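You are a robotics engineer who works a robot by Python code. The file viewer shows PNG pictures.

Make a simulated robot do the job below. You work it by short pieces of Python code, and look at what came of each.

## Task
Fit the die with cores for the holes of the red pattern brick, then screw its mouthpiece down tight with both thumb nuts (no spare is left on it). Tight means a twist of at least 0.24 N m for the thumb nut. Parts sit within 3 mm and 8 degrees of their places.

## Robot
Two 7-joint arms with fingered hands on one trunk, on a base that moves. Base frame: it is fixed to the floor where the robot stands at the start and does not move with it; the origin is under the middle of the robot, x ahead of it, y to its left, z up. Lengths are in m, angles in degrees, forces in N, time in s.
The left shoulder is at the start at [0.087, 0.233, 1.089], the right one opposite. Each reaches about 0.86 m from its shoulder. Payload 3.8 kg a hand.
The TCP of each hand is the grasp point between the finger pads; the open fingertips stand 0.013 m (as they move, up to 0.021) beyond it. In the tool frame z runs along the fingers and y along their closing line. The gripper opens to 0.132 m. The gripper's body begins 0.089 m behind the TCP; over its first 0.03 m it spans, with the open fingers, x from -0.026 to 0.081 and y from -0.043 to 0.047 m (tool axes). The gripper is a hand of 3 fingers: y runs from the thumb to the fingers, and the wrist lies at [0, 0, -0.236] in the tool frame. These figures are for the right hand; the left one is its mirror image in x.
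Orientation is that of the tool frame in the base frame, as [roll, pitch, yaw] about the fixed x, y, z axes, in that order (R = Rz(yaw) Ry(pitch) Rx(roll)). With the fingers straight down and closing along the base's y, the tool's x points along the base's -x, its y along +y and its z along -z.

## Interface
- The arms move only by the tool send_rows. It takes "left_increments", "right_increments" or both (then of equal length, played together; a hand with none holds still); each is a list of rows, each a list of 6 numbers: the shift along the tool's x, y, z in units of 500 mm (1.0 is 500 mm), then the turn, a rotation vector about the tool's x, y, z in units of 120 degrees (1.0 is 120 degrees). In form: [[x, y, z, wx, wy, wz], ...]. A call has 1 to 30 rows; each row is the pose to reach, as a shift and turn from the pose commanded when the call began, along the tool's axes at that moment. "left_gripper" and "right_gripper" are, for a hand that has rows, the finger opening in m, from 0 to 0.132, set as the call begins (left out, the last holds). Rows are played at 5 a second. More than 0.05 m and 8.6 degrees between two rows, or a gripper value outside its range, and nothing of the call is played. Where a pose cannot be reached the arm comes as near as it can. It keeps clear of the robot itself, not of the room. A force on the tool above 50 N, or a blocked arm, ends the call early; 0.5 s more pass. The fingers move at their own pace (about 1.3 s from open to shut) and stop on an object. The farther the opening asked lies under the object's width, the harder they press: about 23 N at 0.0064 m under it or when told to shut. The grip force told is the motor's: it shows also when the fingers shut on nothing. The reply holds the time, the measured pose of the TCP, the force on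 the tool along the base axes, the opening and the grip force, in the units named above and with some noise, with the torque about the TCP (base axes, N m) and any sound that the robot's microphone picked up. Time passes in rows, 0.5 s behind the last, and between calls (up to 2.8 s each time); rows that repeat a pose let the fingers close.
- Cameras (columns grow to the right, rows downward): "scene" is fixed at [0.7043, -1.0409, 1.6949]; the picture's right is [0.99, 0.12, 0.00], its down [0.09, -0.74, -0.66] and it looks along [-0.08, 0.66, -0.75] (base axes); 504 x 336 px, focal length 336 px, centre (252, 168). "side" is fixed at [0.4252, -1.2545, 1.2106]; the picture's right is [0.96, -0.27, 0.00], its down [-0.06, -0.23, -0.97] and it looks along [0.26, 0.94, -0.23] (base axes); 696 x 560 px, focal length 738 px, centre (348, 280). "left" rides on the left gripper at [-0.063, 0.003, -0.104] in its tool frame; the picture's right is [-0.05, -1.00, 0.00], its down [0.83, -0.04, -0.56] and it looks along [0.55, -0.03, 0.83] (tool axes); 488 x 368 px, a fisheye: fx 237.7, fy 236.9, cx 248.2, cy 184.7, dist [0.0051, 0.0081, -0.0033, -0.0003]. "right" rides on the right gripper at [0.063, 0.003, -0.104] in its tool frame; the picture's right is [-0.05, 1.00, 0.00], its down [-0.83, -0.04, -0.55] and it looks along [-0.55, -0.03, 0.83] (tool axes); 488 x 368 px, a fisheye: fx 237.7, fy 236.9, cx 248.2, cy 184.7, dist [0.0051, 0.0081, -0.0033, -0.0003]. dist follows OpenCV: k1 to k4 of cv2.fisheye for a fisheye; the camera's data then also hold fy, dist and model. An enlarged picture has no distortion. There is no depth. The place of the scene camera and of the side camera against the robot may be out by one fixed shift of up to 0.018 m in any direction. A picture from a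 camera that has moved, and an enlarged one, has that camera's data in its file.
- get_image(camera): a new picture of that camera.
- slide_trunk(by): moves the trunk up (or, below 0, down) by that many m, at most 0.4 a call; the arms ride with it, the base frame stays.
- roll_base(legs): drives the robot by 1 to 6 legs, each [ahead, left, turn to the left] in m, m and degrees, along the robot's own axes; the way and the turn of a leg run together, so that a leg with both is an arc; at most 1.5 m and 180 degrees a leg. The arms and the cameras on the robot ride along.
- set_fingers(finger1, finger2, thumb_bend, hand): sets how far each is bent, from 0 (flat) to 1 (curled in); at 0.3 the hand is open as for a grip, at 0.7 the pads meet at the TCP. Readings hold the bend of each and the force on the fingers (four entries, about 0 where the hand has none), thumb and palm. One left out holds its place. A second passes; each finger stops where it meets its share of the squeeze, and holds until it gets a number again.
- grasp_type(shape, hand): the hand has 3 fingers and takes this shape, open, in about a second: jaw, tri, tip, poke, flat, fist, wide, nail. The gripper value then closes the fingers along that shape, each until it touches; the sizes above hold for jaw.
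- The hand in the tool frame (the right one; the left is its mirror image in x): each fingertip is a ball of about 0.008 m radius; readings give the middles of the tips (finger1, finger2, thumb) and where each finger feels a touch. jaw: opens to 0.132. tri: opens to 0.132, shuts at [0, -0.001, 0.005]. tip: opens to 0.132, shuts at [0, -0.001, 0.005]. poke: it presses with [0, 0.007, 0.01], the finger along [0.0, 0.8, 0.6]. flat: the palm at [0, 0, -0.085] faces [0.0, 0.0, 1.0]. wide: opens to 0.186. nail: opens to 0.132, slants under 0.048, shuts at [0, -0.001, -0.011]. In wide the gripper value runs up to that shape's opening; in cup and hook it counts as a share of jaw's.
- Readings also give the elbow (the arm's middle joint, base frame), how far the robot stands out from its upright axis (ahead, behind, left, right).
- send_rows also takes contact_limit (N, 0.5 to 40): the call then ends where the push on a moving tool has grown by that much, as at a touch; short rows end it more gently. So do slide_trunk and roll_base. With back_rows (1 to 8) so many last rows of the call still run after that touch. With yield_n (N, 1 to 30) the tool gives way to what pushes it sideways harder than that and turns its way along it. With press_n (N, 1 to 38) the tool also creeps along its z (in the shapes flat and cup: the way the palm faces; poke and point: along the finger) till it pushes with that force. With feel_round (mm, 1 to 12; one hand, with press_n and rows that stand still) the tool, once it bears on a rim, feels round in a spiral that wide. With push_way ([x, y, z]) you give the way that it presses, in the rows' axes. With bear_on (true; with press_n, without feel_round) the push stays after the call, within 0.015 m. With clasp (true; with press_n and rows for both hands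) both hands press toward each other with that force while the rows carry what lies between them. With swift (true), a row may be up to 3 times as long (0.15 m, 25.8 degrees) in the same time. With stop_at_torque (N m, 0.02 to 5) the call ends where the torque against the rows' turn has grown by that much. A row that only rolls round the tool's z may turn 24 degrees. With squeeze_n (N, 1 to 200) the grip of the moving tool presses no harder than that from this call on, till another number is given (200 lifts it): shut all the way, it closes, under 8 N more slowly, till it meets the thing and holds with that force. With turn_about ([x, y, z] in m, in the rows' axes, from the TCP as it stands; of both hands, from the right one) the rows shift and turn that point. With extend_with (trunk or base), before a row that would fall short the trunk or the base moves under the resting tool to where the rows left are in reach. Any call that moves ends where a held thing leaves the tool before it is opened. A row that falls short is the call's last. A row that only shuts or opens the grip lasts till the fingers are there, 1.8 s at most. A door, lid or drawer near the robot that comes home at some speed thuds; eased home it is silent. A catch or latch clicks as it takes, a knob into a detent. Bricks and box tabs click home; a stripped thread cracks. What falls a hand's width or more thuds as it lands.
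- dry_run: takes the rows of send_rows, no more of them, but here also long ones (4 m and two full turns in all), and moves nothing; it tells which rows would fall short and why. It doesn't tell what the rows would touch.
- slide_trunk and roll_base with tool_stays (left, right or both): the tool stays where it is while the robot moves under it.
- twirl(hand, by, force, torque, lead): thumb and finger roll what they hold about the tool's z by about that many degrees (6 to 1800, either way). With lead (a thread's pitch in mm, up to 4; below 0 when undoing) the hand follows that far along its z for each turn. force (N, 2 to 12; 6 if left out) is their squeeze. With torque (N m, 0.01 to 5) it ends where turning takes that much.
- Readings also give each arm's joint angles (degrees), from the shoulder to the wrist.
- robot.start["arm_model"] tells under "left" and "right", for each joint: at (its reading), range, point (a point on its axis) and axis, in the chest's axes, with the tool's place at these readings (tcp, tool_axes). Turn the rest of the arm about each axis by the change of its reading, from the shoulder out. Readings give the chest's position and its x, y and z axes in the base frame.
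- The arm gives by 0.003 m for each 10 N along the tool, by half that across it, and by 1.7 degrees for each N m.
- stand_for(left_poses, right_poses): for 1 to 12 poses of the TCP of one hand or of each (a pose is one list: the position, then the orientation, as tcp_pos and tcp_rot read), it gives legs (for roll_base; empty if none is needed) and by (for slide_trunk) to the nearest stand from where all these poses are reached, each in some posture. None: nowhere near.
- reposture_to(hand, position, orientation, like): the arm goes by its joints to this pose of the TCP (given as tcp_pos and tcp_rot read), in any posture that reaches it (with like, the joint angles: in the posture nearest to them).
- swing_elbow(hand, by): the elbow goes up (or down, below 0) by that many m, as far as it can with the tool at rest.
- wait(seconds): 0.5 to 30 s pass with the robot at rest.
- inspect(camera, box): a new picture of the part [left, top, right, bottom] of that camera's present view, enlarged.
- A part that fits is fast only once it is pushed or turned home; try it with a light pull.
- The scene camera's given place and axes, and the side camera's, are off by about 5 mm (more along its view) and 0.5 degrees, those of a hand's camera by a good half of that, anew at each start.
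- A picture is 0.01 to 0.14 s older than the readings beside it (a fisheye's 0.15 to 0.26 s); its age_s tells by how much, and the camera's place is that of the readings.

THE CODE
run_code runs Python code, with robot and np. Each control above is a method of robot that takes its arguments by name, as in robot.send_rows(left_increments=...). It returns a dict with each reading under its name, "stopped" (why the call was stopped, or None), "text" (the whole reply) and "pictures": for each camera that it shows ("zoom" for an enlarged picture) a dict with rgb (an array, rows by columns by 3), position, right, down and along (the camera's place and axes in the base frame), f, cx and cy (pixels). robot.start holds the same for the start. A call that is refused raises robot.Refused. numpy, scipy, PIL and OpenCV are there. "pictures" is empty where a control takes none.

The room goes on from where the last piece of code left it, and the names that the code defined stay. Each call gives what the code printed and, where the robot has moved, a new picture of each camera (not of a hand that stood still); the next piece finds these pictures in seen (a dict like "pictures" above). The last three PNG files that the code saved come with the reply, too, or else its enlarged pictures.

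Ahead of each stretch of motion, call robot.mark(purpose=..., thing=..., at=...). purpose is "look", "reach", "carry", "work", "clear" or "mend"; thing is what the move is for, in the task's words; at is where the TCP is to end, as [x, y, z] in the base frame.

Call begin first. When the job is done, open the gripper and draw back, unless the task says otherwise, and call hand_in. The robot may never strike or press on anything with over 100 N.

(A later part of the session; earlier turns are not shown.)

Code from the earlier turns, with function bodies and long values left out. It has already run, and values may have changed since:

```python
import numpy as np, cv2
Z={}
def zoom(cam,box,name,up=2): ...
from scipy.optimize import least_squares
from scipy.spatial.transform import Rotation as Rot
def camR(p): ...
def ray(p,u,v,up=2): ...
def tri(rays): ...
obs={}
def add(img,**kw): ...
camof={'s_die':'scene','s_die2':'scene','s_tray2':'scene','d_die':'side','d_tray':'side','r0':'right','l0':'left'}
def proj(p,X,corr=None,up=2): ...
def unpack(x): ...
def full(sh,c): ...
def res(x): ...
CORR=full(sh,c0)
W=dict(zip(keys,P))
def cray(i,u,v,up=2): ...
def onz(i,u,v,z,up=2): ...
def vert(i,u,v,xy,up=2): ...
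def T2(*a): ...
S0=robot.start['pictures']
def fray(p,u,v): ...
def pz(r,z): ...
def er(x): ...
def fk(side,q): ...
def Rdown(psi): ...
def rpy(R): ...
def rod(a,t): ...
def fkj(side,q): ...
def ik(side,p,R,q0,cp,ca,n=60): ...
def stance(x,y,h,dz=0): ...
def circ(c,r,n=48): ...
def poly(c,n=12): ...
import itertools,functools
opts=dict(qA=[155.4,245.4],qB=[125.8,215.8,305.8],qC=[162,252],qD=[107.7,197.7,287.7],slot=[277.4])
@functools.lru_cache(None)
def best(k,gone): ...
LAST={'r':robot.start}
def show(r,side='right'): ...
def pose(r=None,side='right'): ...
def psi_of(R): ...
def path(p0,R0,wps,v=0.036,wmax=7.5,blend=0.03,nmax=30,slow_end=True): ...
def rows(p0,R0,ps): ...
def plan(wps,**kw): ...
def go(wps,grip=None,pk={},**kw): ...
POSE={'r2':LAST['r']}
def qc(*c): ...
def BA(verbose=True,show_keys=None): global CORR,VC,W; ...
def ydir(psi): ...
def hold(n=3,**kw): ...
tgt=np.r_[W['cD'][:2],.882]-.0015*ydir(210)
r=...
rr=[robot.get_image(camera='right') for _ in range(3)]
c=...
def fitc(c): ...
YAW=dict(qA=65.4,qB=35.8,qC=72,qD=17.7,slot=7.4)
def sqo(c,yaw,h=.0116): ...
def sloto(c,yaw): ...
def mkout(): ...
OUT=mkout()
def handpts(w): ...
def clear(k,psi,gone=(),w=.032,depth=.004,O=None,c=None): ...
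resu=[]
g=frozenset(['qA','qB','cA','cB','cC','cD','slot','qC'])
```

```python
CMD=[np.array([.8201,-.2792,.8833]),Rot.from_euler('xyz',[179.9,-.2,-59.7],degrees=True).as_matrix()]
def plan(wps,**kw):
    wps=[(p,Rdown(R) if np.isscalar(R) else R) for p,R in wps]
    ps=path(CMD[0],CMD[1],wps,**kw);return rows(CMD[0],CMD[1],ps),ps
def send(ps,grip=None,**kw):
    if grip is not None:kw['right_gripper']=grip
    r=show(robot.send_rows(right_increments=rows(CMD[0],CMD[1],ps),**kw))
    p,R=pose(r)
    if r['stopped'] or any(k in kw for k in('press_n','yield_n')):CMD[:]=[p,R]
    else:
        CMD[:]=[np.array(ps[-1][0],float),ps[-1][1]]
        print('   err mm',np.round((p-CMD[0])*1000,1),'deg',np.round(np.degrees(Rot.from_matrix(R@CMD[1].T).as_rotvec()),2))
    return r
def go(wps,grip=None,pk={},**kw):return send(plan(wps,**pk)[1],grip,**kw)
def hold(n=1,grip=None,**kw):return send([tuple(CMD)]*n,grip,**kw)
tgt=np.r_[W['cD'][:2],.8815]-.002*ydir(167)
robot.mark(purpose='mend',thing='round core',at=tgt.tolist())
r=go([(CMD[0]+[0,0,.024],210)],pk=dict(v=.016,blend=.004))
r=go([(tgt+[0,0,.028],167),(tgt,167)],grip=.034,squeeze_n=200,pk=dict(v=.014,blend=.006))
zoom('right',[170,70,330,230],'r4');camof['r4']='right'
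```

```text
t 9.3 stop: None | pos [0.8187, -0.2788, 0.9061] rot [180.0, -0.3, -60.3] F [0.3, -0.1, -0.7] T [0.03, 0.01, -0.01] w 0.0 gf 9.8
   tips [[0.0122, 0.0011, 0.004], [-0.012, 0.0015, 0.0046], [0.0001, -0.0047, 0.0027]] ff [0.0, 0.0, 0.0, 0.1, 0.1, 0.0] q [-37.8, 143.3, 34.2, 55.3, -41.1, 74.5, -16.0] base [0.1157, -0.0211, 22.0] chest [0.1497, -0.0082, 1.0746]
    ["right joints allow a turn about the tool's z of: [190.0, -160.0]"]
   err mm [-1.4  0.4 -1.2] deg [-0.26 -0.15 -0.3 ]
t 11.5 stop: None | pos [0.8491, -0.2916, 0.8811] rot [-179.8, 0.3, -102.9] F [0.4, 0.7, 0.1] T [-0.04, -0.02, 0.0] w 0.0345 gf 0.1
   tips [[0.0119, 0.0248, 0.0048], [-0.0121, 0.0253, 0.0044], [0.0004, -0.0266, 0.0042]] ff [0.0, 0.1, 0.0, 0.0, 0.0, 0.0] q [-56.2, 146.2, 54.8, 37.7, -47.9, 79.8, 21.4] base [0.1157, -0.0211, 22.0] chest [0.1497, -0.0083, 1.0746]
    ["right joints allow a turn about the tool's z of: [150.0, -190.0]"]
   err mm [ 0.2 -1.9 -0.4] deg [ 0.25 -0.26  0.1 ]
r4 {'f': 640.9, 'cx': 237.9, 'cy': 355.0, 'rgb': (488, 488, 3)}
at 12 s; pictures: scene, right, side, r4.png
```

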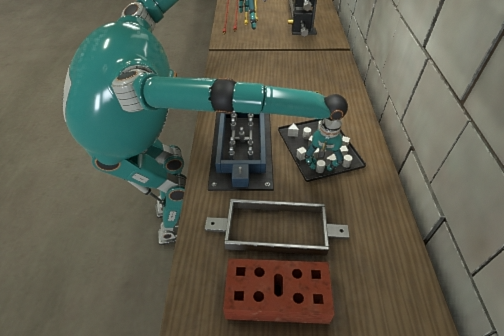

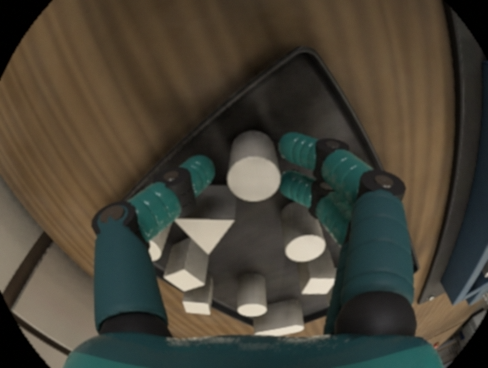

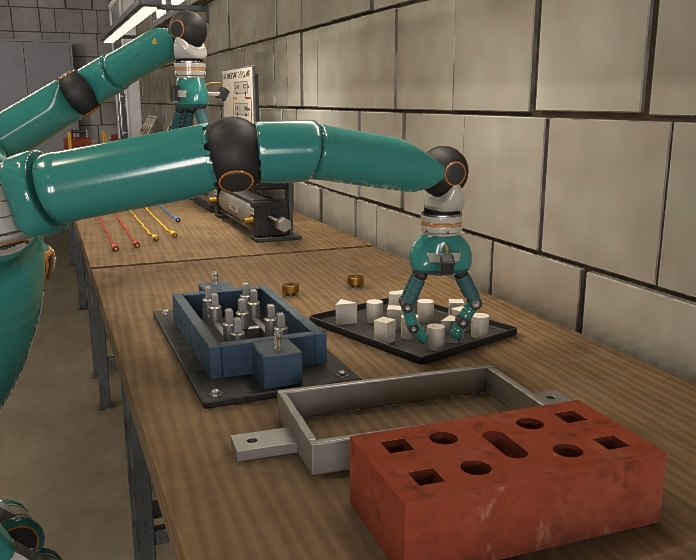

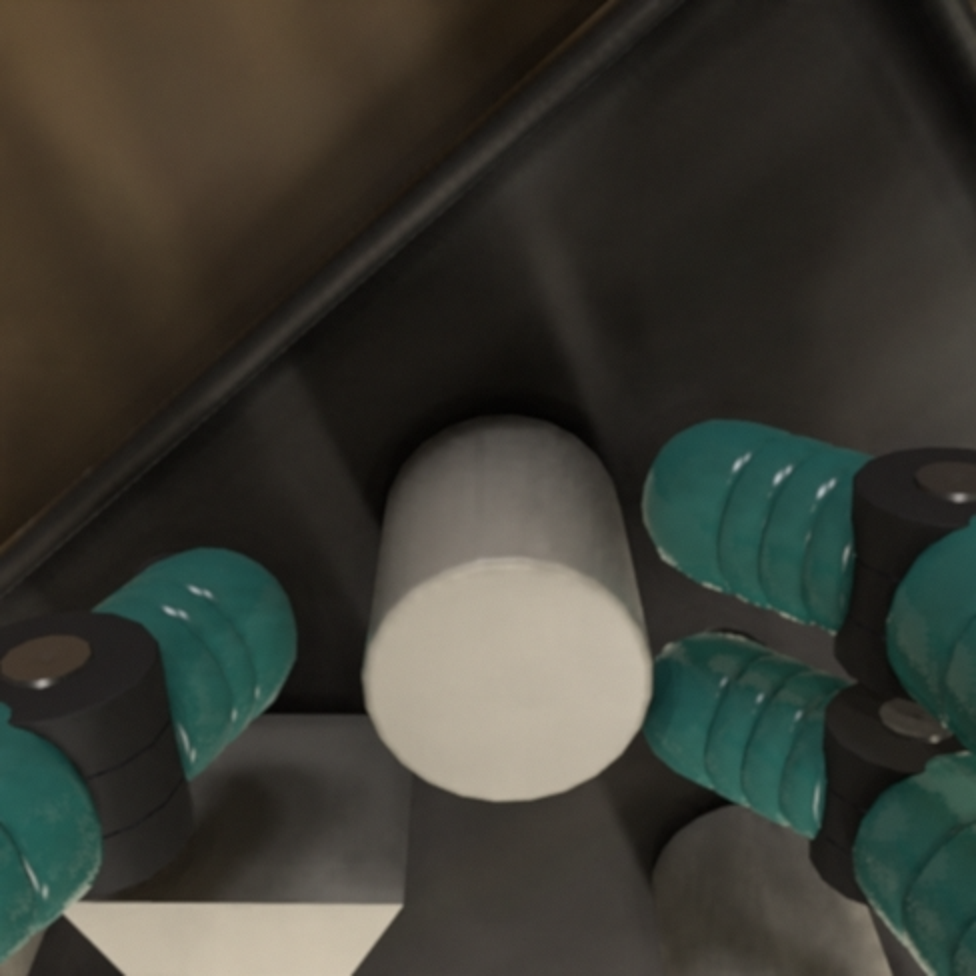

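```python
# nominal camera in tool frame, from start readings
def cam_in_tool(p,r):
    P,R=pose(r);return R.T@(np.array(p['position'])-P),R.T@camR(p)
print(cam_in_tool(S0['right'],robot.start),cam_in_tool(Z['r3'],POSE['r3']))
CT_p=np.array([.063,.0031,-.1032]);CT_R=Rot.from_matrix([cam_in_tool(S0['right'],robot.start)[1],cam_in_tool(Z['r3'],POSE['r3'])[1]]).mean().as_matrix()
def tool_of(p):
    R=camR(p)@CT_R.T;return np.array(p['position'])-R@CT_p,R
P,R=tool_of(Z['r4']);print(P,rpy(R),CMD[0])
c=np.array([onz('r4',*q,.8855) for q in [(363,678),(654,684),(505,557),(505,801),(405,592),(610,595),(405,766),(610,765)]]);f=fitc(c);print(f,R.T@(np.r_[f[:2],.8855]-P))
for t in LAST['r']['right_fingertips']:print(proj(Z['r4'],P+R@np.array(t),CORR['right']))
zoom('side',[390,280,484,374],'d4');camof['d4']='side'
```

```text
(array([ 0.0629,  0.0031, -0.1028]), array([[-0.0523, -0.8293, -0.5564],
       [ 0.9986, -0.042 , -0.0312],
       [ 0.0025, -0.5573,  0.8303]])) (array([ 0.063 ,  0.0027, -0.1031]), array([[-0.0519, -0.8305, -0.5545],
       [ 0.9986, -0.0433, -0.0287],
       [-0.0002, -0.5553,  0.8317]]))
[ 0.8489 -0.2913  0.8818] [-179.8171474239961, 0.1093793304861885, -102.85514988758369] [ 0.8489 -0.2897  0.8815]
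[ 0.8459 -0.2906  0.0133] [-0.      0.0031 -0.0037]
[737.3338 517.3586]
[728.0718 734.5211]
[200.3035 652.8187]
d4 {'f': 4396.4, 'cx': -182.2, 'cy': 0.0, 'rgb': (560, 696, 3)}
at 12 s; pictures: d4.png
```

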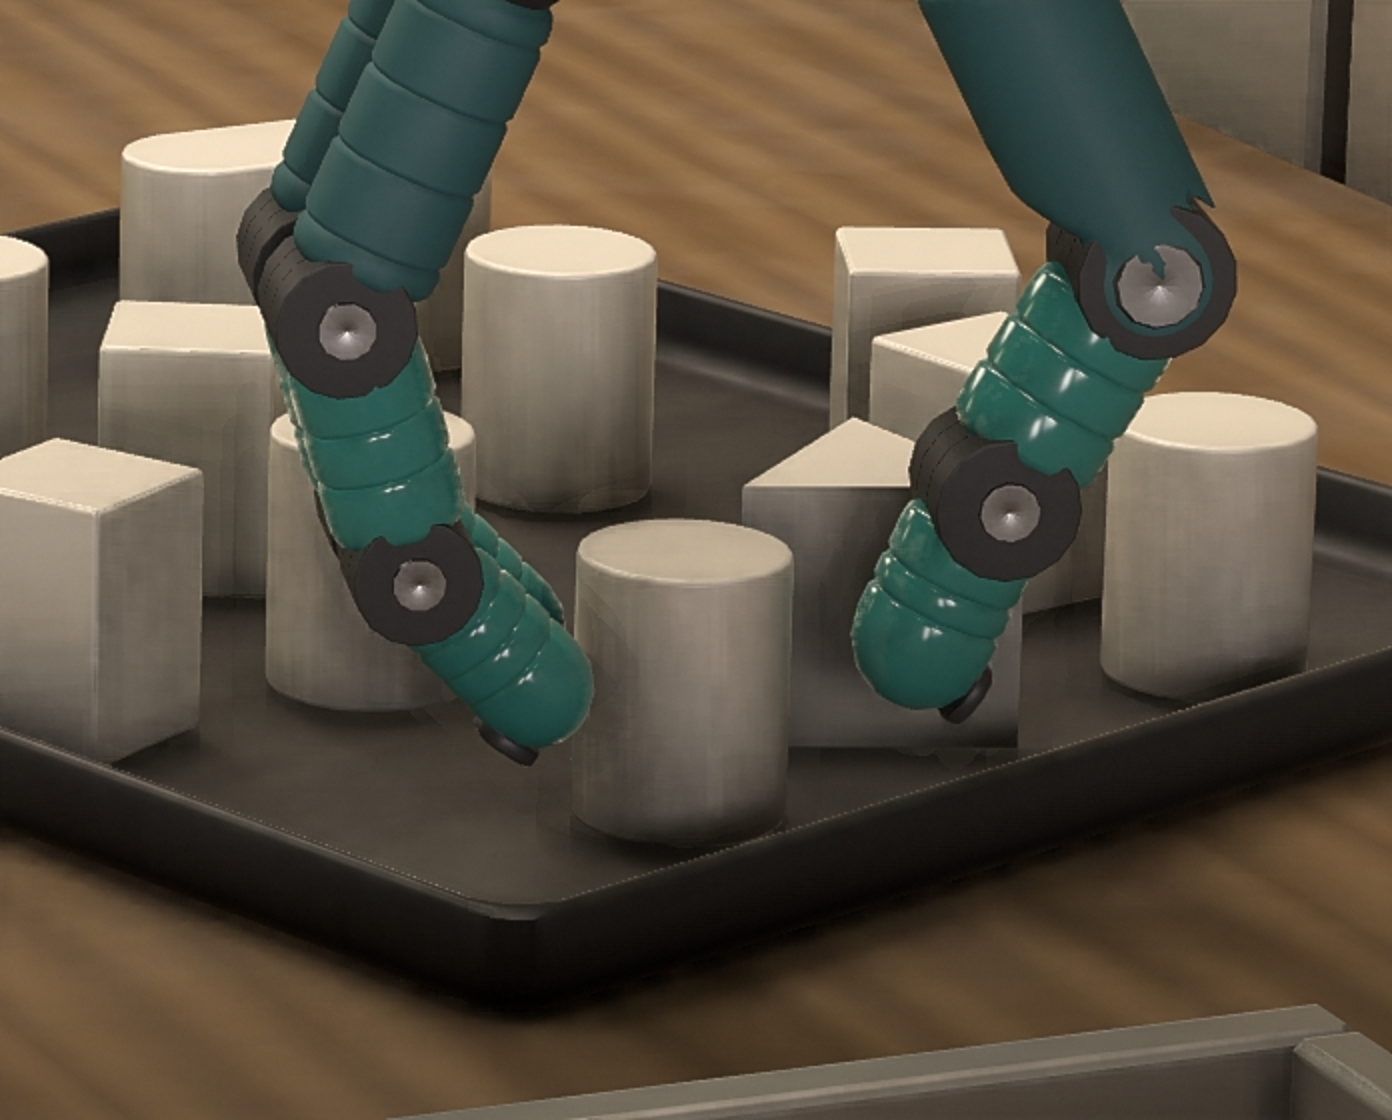

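```python
robot.mark(purpose='reach',thing='round core',at=CMD[0].tolist())
r=hold(1,grip=.020)
zoom('right',[170,70,330,230],'r5');camof['r5']='right'
```

```text
t 12.8 stop: None | pos [0.8493, -0.2914, 0.881] rot [-179.8, 0.3, -102.9] F [0.5, 0.6, -0.2] T [0.02, -0.02, 0.0] w 0.0235 gf 14.9
   tips [[0.0116, 0.0174, 0.0042], [-0.0118, 0.018, 0.0043], [-0.0001, -0.0159, 0.0032]] ff [6.0, 7.1, 0.0, 0.0, 13.2, 0.0] q [-56.2, 146.2, 54.8, 37.7, -47.9, 79.8, 21.4] base [0.1157, -0.0211, 22.0] chest [0.1498, -0.0083, 1.0746]
    ["right joints allow a turn about the tool's z of: [150.0, -190.0]"]
   err mm [ 0.4 -1.7 -0.5] deg [ 0.25 -0.26  0.1 ]
r5 {'f': 640.9, 'cx': 237.9, 'cy': 355.0, 'rgb': (488, 488, 3)}
at 13 s; pictures: scene, right, side, r5.png
```

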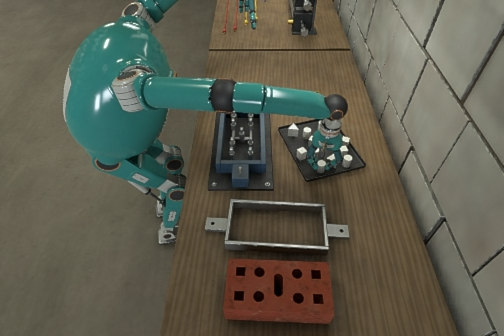

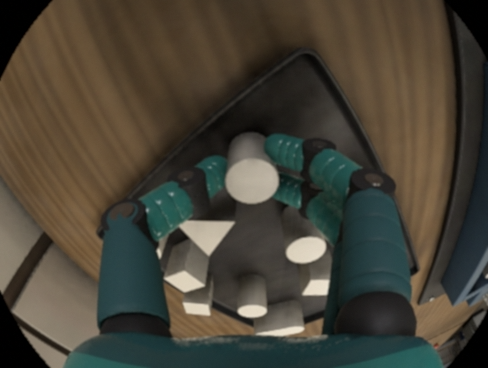

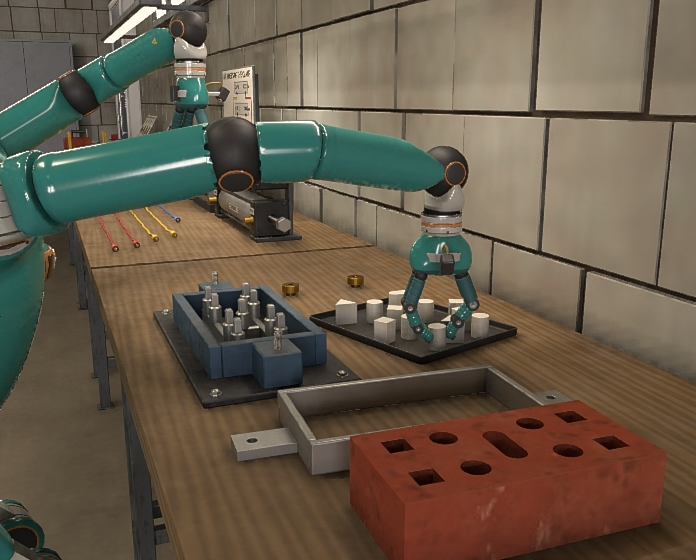

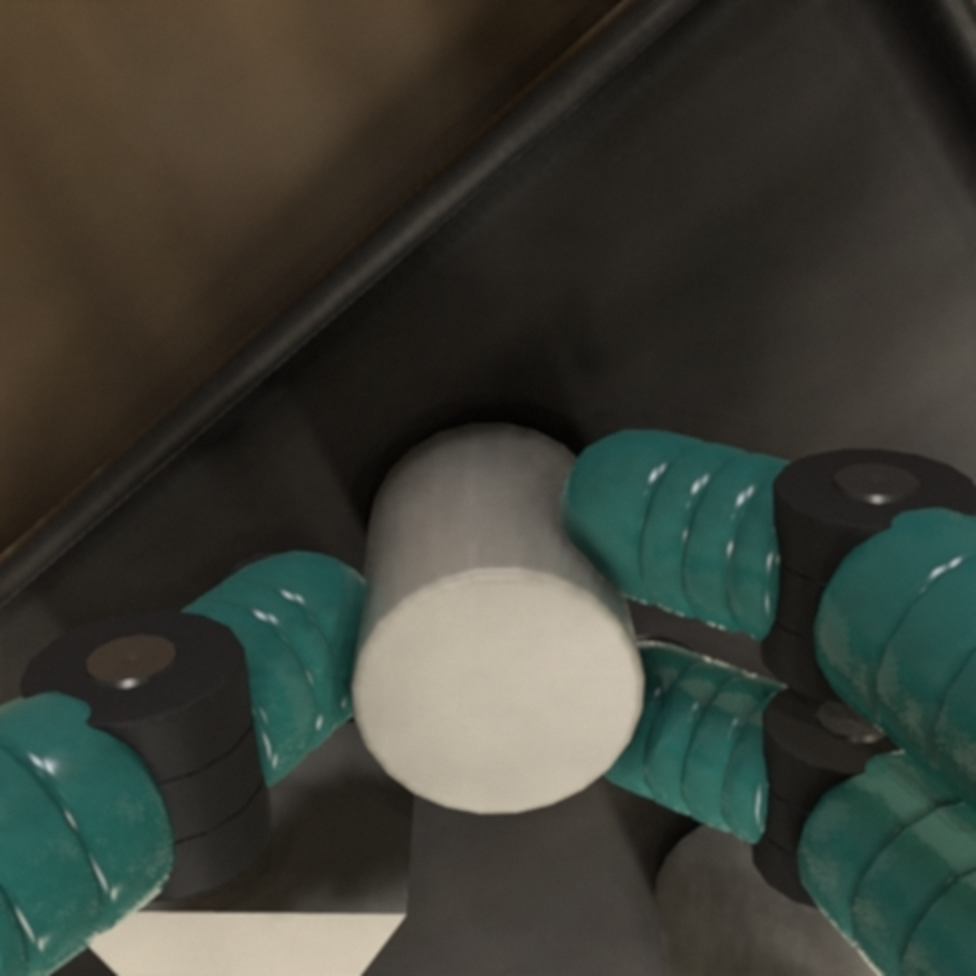

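```python
DPSI=186.6
def over(peg,psi,off,z):return np.r_[(np.r_[W[peg][:2],0]-Rdown(psi)@np.r_[off,0])[:2],z]
tg=over('R2',DPSI,[-.001,.002],.960)
wps=[(CMD[0]+[0,0,.06],167),(CMD[0]+[-.04,.02,.092],170),(tg+[.02,-.01,.014],DPSI),(tg,DPSI)]
rw,ps=plan(wps,v=.03,blend=.02);print(len(rw),robot.dry_run(right_increments=rw)['text'])
robot.mark(purpose='carry',thing='round core',at=(tg-[0,0,.029]).tolist())
r=send(ps)
zoom('right',[130,60,370,300],'r6');zoom('side',[200,230,294,324],'d6');zoom('scene',[210,90,294,146],'s6');camof.update(r6='right',d6='side',s6='scene')
```

```text
14 every row is in reach
right fingertips at the last pose, as now bent (base frame): [[0.585, -0.153, 0.955], [0.581, -0.129, 0.955], [0.617, -0.137, 0.956]]
t 16.1 stop: None | pos [0.5998, -0.139, 0.959] rot [-179.8, 0.0, -83.6] F [0.1, -0.8, -0.2] T [0.01, -0.02, 0.0] w 0.0204 gf 4.3
   tips [[0.0127, 0.0173, 0.0041], [-0.0116, 0.0185, 0.0052], [0.0, -0.0193, 0.0044]] ff [1.1, 1.4, 0.0, 0.0, 1.5, 0.0] q [-20.4, 125.5, 59.1, 115.8, -63.5, 82.9, 64.1] base [0.1156, -0.0211, 22.0] chest [0.1497, -0.0083, 1.0746]
    ["right joints allow a turn about the tool's z of: [110.0, -230.0]"]
   err mm [-0.6 -0.2 -1. ] deg [ 0.02 -0.2  -0.2 ]
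r6 {'f': 396.8, 'cx': 239.4, 'cy': 255.4, 'rgb': (488, 488, 3)}
d6 {'f': 4396.4, 'cx': 949.7, 'cy': 297.9, 'rgb': (560, 696, 3)}
s6 {'f': 2014.3, 'cx': 252.0, 'cy': 468.0, 'rgb': (336, 504, 3)}
at 16 s; pictures: scene, right, side, r6.png, d6.png, s6.png
```

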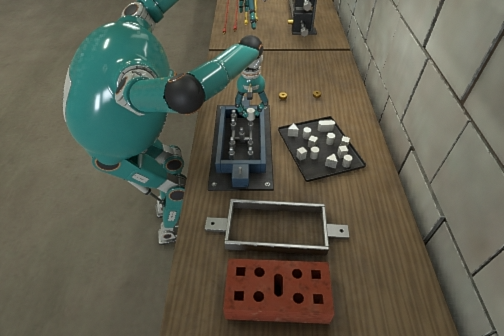

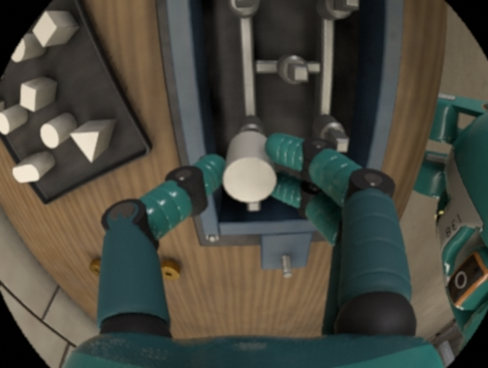

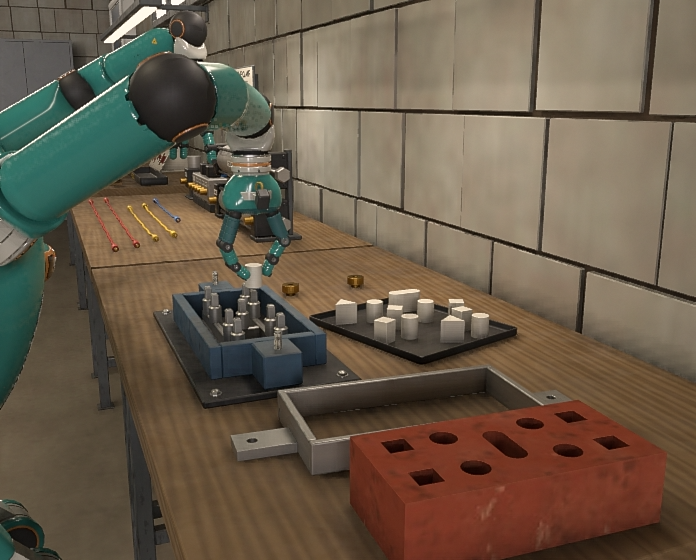

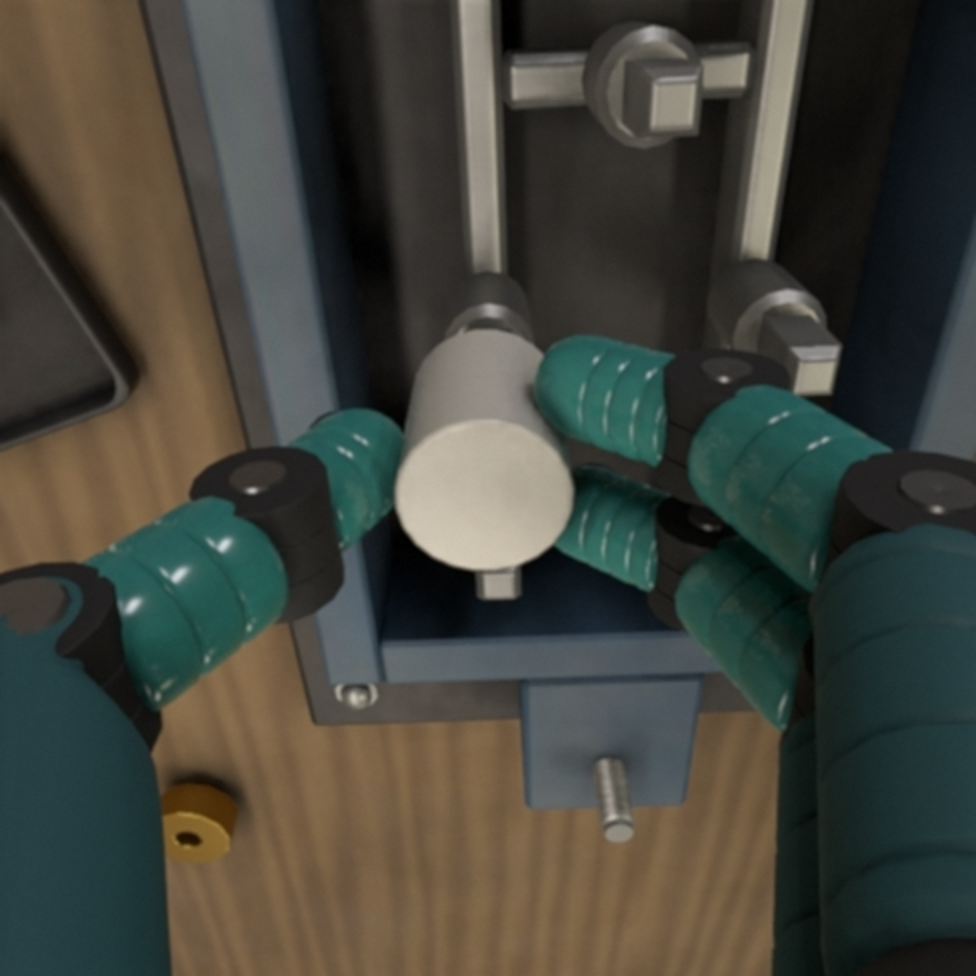

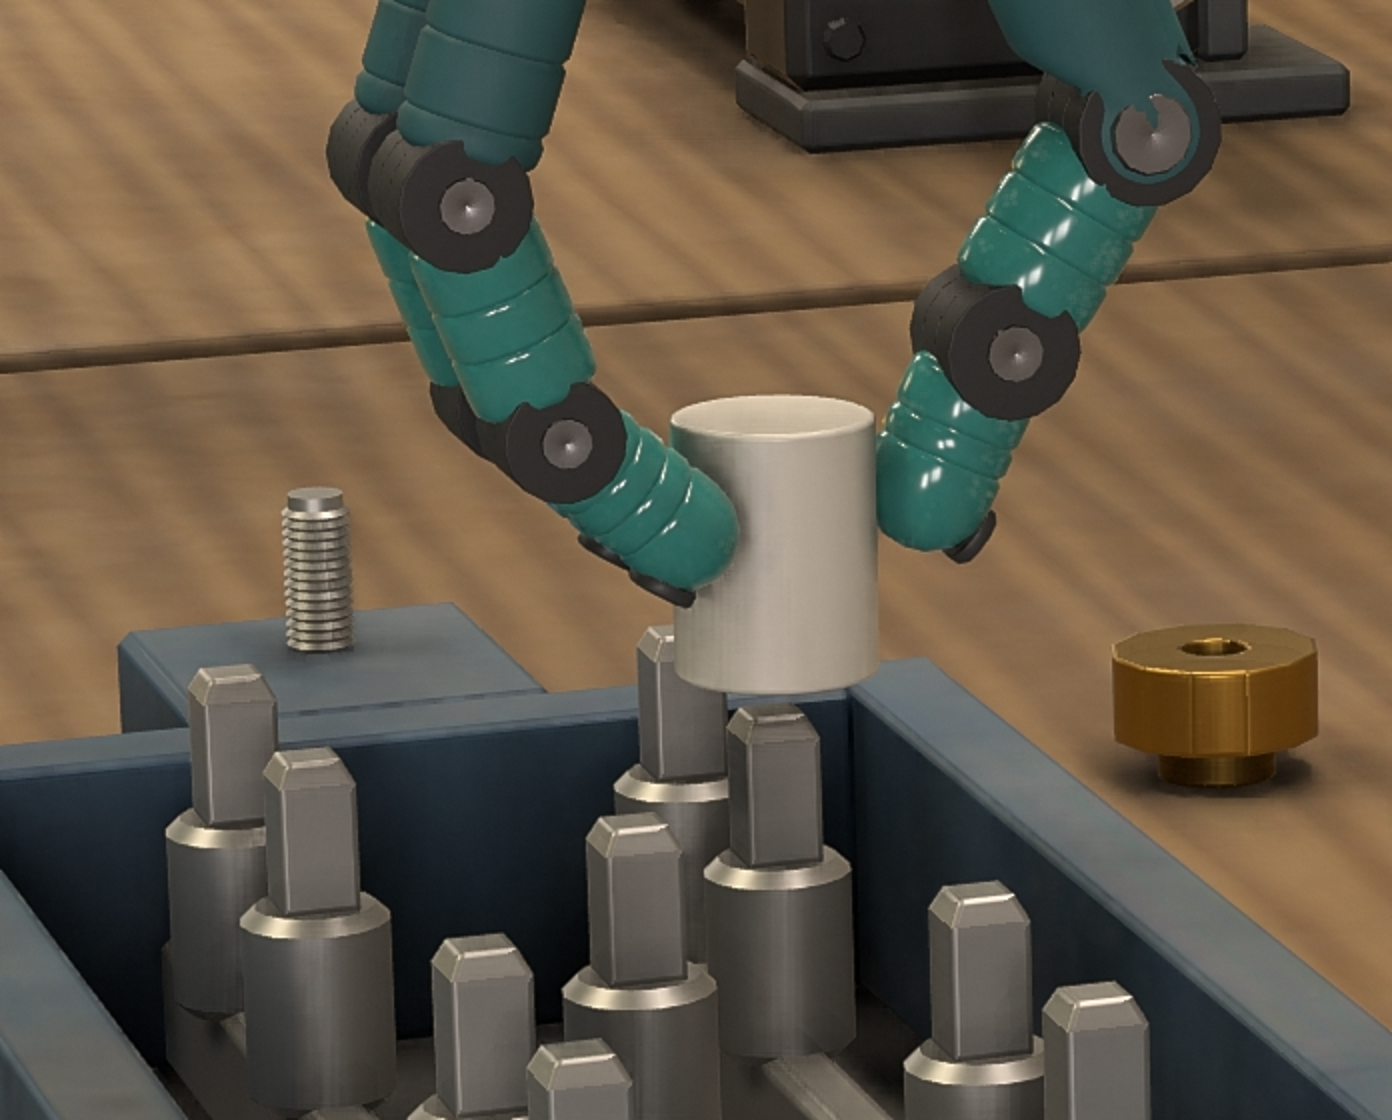

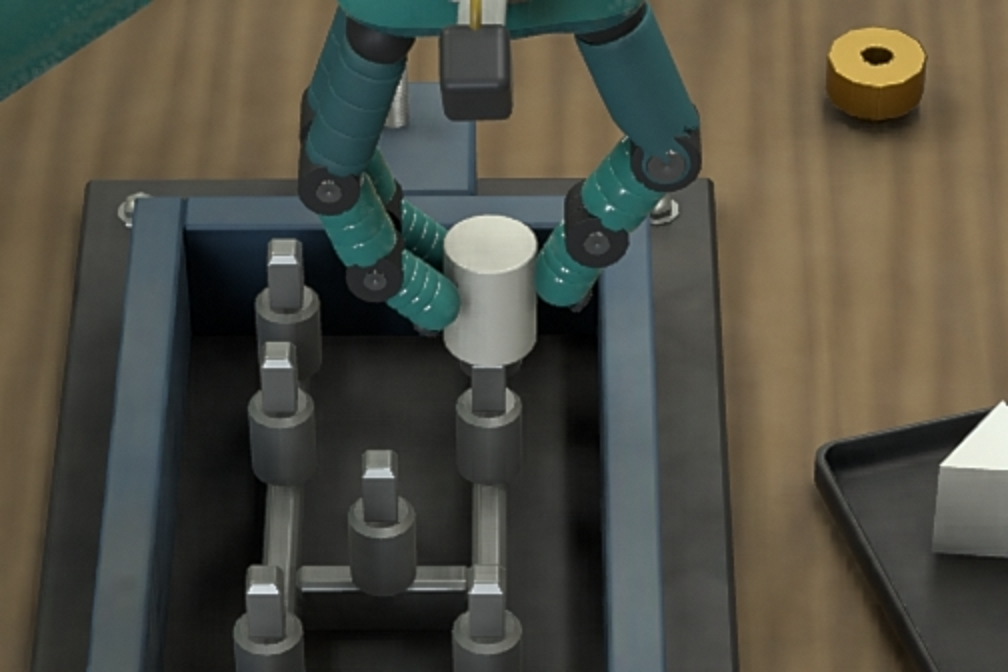

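```python
add('r6',C=(673,104),L2=(815,377),R1=(499,587),SF=(619,831),N1=(189,839))
add('s6',N1=(877,55));add('d6',N1=(1214,646),SF=(315,492))
BA(show_keys=['R2','C','N1','SF','qB'])
def vray(i,u,v,up=2):
    p=Z[i];corr=VC.get(i,CORR[camof[i]]);R=camR(p);o=np.array(p['position'])+R@corr[:3];R=R@Rot.from_rotvec(corr[3:]).as_matrix()
    d=R@np.array([(u/up-p['cx'])/p['f'],(v/up-p['cy'])/p['f'],1.]);return o,d/np.linalg.norm(d)
cray=vray
top=T2(('r6',485,492),('d6',773,417),('s6',490,243));print(top,top[0]-W['R2'])
bot=T2(('d6',778,668),('s6',490,336));print(bot,bot[0]-W['R2'])
P,R=tool_of(Z['r6']);print(P,R.T@(top[0]-P))
```

```text
cost 62.07082124923852 373 shift [ 0.0076 -0.0082 -0.0006] stances [[ 2.2235  1.9012 -0.0962]
 [-0.0002 -0.0001  0.    ]]
scene [ 0.4669 -0.6651  0.5753] [ 0.1788 -0.0578  0.4385]
side [ 0.7905  0.6555 -3.6477] [-0.1039  0.1728 -0.0429]
right [-0.4335 -2.2381 -0.4779] [ 0.0583  0.2156 -0.0053]
left [ 1.8582  1.0838 -1.0962] [-0.0076 -0.1338 -0.031 ]
{'l0': [0.1, 0.06, -0.02, -0.0, -0.02, -0.01], 'r0': [0.17, 0.25, -0.18, 0.0, 0.03, 0.04], 'r1': [0.08, -0.07, -0.29, -0.01, 0.01, -0.02], 'r2': [0.12, 0.16, 0.56, -0.01, 0.07, -0.03], 'r6': [-0.45, -0.52, -0.02, 0.03, -0.08, 0.01]}
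R2 [ 0.5977 -0.1383  0.9207] [0.6 0.6 1.9] maxres 1.2
C [ 0.5722 -0.1897  0.9206] [0.6 0.6 1.9] maxres 0.6
SF [ 0.5515 -0.0049  0.9234] [0.6 0.8 1.9] maxres 1.4
N1 [0.7031 0.0911 0.8673] [0.8 1.3 2. ] maxres 1.3
qB [ 0.7838 -0.2375  0.8846] [0.7 0.7 1.9] maxres 1.7
(array([ 0.5988, -0.1402,  0.961 ]), array([0.5, 0.3, 0.7])) [ 0.0011 -0.0019  0.0403]
(array([ 0.5984, -0.1392,  0.9265]), array([0.1, 0.1])) [ 0.0007 -0.0008  0.0058]
[ 0.599  -0.1385  0.9589] [ 0.0017  0.0004 -0.0021]
at 16 s; pictures: none, as the robot has not moved
```

```python
c=CMD[0]+[-.0008,.0013,0]
ps=[(c-[0,0,d],CMD[1]) for d in [.002,.004,.006,.008,.011,.015,.019,.023,.026,.028]]
r=send(ps,contact_limit=2.5)
zoom('side',[200,240,294,334],'d7');zoom('right',[170,70,330,230],'r7');camof.update(r7='right',d7='side')
```

```text
t 18.6 stop: stopped in row 10 (right hand): the force on the tool changed by as much as was asked; the commanded pose now lies on the row's line, as far along as the tool got | pos [0.5991, -0.1379, 0.9353] rot [-179.9, 0.1, -83.6] F [-1.3, -0.2, -1.7] T [-0.01, -0.02, -0.04] w 0.0211 gf 4.5
   tips [[0.0127, 0.0173, 0.0041], [-0.0122, 0.0176, 0.0042], [0.0, -0.0193, 0.0044]] ff [1.8, 2.4, 0.1, 0.0, 2.2, 0.0] q [-22.2, 126.2, 57.1, 117.2, -65.3, 79.0, 64.7] base [0.1156, -0.0211, 22.0] chest [0.1497, -0.0083, 1.0746]
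    ["right joints allow a turn about the tool's z of: [110.0, -240.0]", "stopped in row 10 (right hand): the force on the tool changed by as much as was asked; the commanded pose now lies on the row's line, as far along as the tool got"]
d7 {'f': 4396.4, 'cx': 949.7, 'cy': 238.3, 'rgb': (560, 696, 3)}
r7 {'f': 640.9, 'cx': 237.9, 'cy': 355.0, 'rgb': (488, 488, 3)}
at 19 s; pictures: scene, right, side, d7.png, r7.png
```

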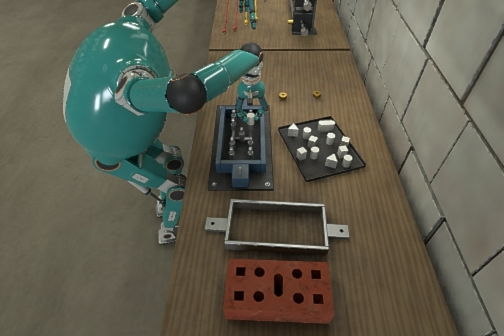

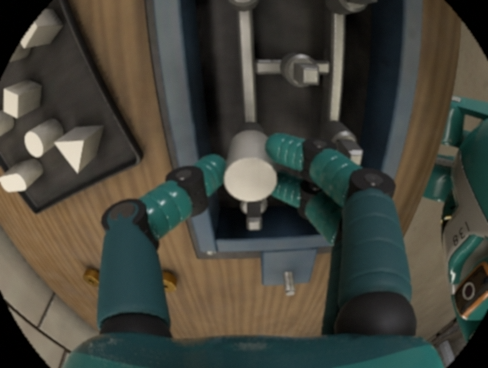

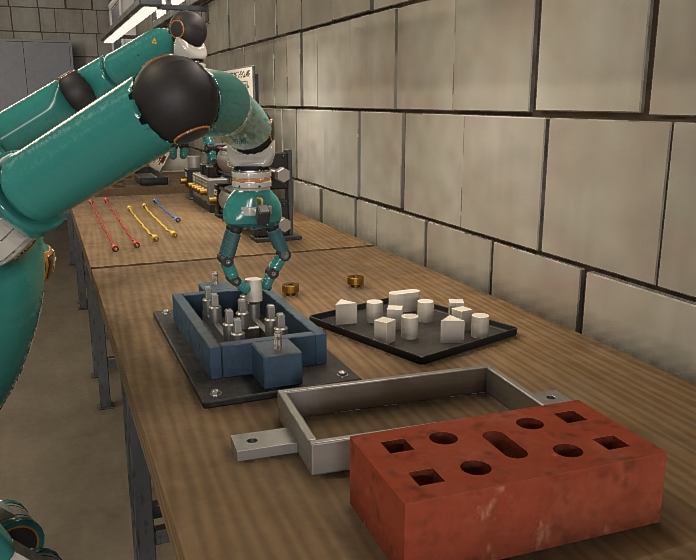

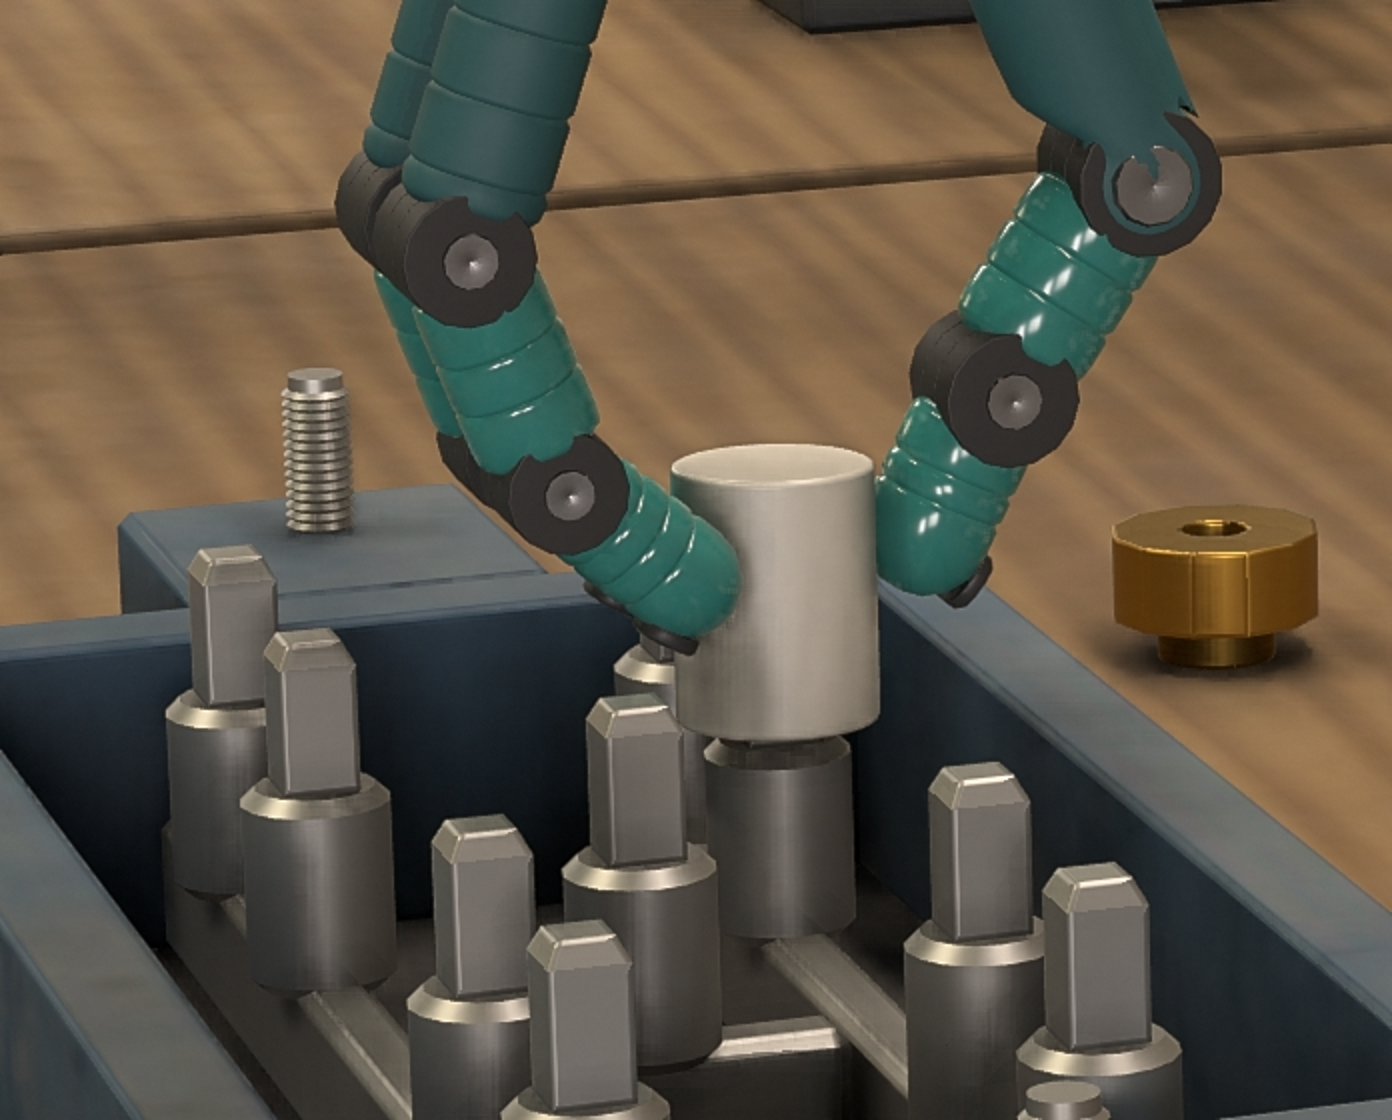

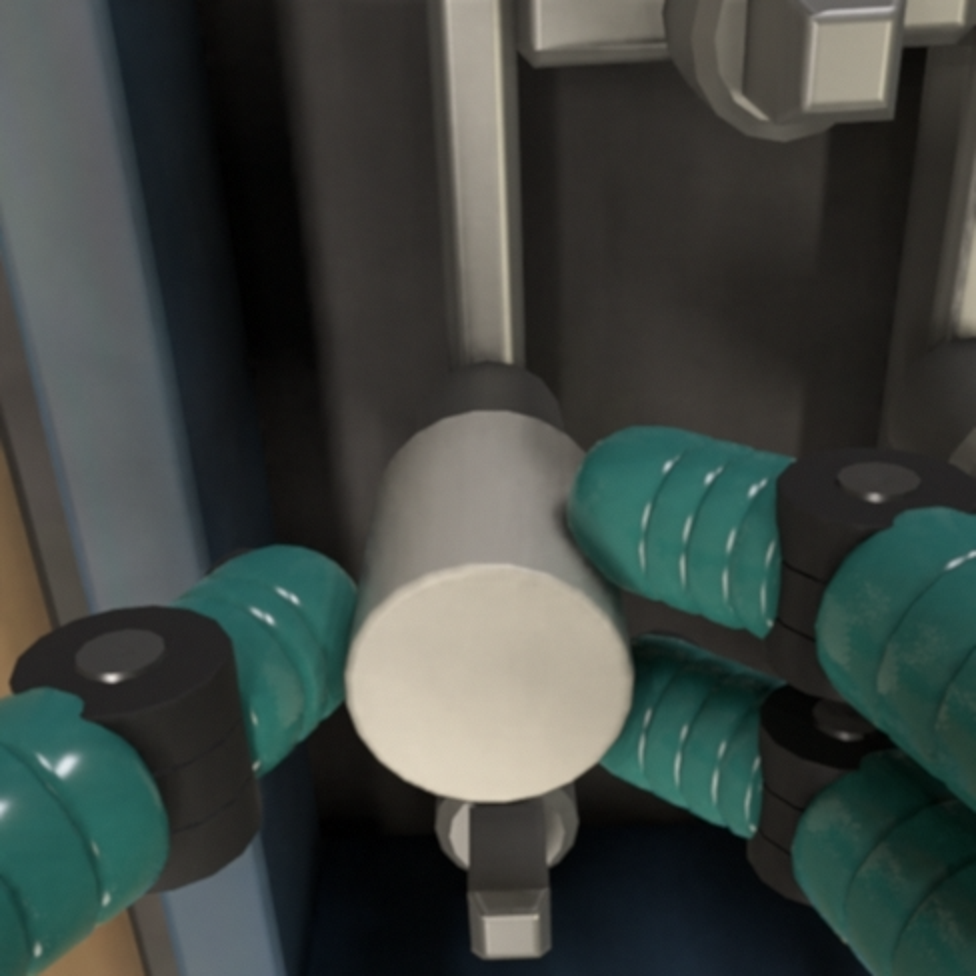

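```python
r=send([(CMD[0]-[0,0,d],CMD[1]) for d in [.002,.0035]])
GONE={'cD'}
for k,psi in (('cB',215),('slot',277.4),('qB',125.8)):
    t=np.r_[W[k][:2],.8815]
    rw,ps=plan([(CMD[0]+[0,0,.035],DPSI),(t+[0,0,.05],psi),(t,psi)]);print(k,len(rw),robot.dry_run(right_increments=rw)['text'])
for occ in (['L2','R2'],['L2','R2','L3'],['L2','R2','L3','R3']):
    O={k:circ(W[k],.0135) for k in occ}
    print(occ,[round(clear('slot',276.6,w=w,O=O,c=W['C'],depth=d)*1000,1) for w in(.022,.03) for d in(.004,0)])
```

```text
t 19.2 stop: None | pos [0.5985, -0.1373, 0.9333] rot [-179.9, 0.1, -83.6] F [-0.7, -1.2, 0.8] T [-0.03, -0.01, -0.01] w 0.0211 gf 4.3
   tips [[0.0127, 0.0173, 0.0041], [-0.0122, 0.0176, 0.0042], [0.0, -0.0193, 0.0044]] ff [1.9, 2.3, 0.0, 0.1, 2.4, 0.1] q [-22.4, 126.3, 56.9, 117.4, -65.5, 78.6, 64.8] base [0.1157, -0.0211, 22.0] chest [0.1497, -0.0083, 1.0747]
    ["right joints allow a turn about the tool's z of: [110.0, -240.0]"]
   err mm [-0.6  0.6  1.5] deg [0. 0. 0.]
cB 12 right hand would fall short: row 8, 9, 10, 11, 12 (row 8: joint 2 at its end (1 is at the shoulder); short by 0.017 m and 2.0 degrees; another posture of the arm reaches the last pose; with extend_with the robot looks for a place from which the rows are in reach)
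right fingertips at the last pose, as now bent (base frame): [[0.877, -0.173, 0.878], [0.863, -0.153, 0.878], [0.9, -0.141, 0.879]]
slot 17 right hand would fall short: row 11, 12, 13, 14, 15, 16, 17 (row 11: joint 2 at its end (1 is at the shoulder); short by 0.022 m and 7.0 degrees; another posture of the arm reaches the last pose; with extend_with the robot looks for a place from which the rows are in reach)
right fingertips at the last pose, as now bent (base frame): [[0.886, -0.101, 0.878], [0.862, -0.104, 0.878], [0.869, -0.066, 0.879]]
qB 13 every row is in reach
right fingertips at the last pose, as now bent (base frame): [[0.764, -0.23, 0.878], [0.784, -0.216, 0.878], [0.796, -0.253, 0.879]]
['L2', 'R2'] [np.float64(14.9), np.float64(16.1), np.float64(13.1), np.float64(14.1)]
['L2', 'R2', 'L3'] [np.float64(1.2), np.float64(3.2), np.float64(-0.7), np.float64(1.4)]
['L2', 'R2', 'L3', 'R3'] [np.float64(1.2), np.float64(3.2), np.float64(-0.7), np.float64(1.4)]
at 19 s; pictures: scene, side
```

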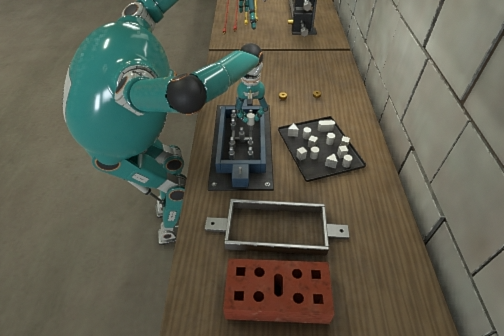

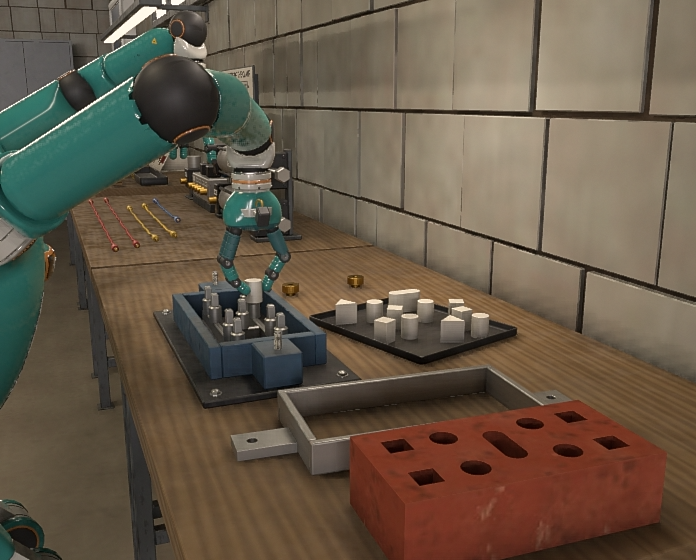

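```python
def reach(k,psi,thing,w=.034,z=.8815,off=None,rise=.036):
    off=np.array(off if off is not None else ([0,.0015] if k[0]=='c' else [0,-.0005]))
    t=over(k,psi,off,z)
    robot.mark(purpose='reach',thing=thing,at=t.tolist())
    p0=CMD[0];R0=CMD[1]
    return go([(p0+[0,0,rise],R0),(t+[0,0,.062],psi),(t+[0,0,.02],psi),(t,psi)],grip=w,pk=dict(v=.03,blend=.018))
def hz(name,box=[170,70,330,230]):
    zoom('right',box,name);camof[name]='right'
def sz(name,X,cam='side',half=47):
    u,v=proj(S0[cam],X,CORR[cam],up=1);hw=half if cam=='side' else half*.9;hh=half if cam=='side' else half*.6
    zoom(cam,[int(u-hw),int(v-hh),int(u+hw),int(v+hh)],name);camof[name]=cam
r=reach('qB',125.8,'square core')
hz('r8');sz('d8',W['R2'])
```

```text
t 22.1 stop: None | pos [0.7843, -0.2363, 0.8843] rot [-179.9, 0.0, -144.1] F [0.1, 0.0, -0.1] T [0.03, -0.02, -0.01] w 0.0333 gf 0.1
   tips [[0.0121, 0.0245, 0.0052], [-0.0116, 0.0254, 0.006], [-0.0002, -0.0267, 0.0049]] ff [0.0, 0.0, 0.0, 0.0, 0.0, 0.1] q [-39.0, 137.2, 46.7, 71.6, -55.1, 71.9, 83.3] base [0.1157, -0.0211, 22.0] chest [0.1499, -0.0082, 1.0743]
    ["right joints allow a turn about the tool's z of: [90.0, -260.0]"]
   err mm [0.8 0.8 2.8] deg [-0.08 -0.06  0.1 ]
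r8 {'f': 640.9, 'cx': 237.9, 'cy': 355.0, 'rgb': (488, 488, 3)}
d8 {'f': 4396.4, 'cx': 914.0, 'cy': 226.4, 'rgb': (560, 696, 3)}
at 22 s; pictures: scene, right, side, r8.png, d8.png
```

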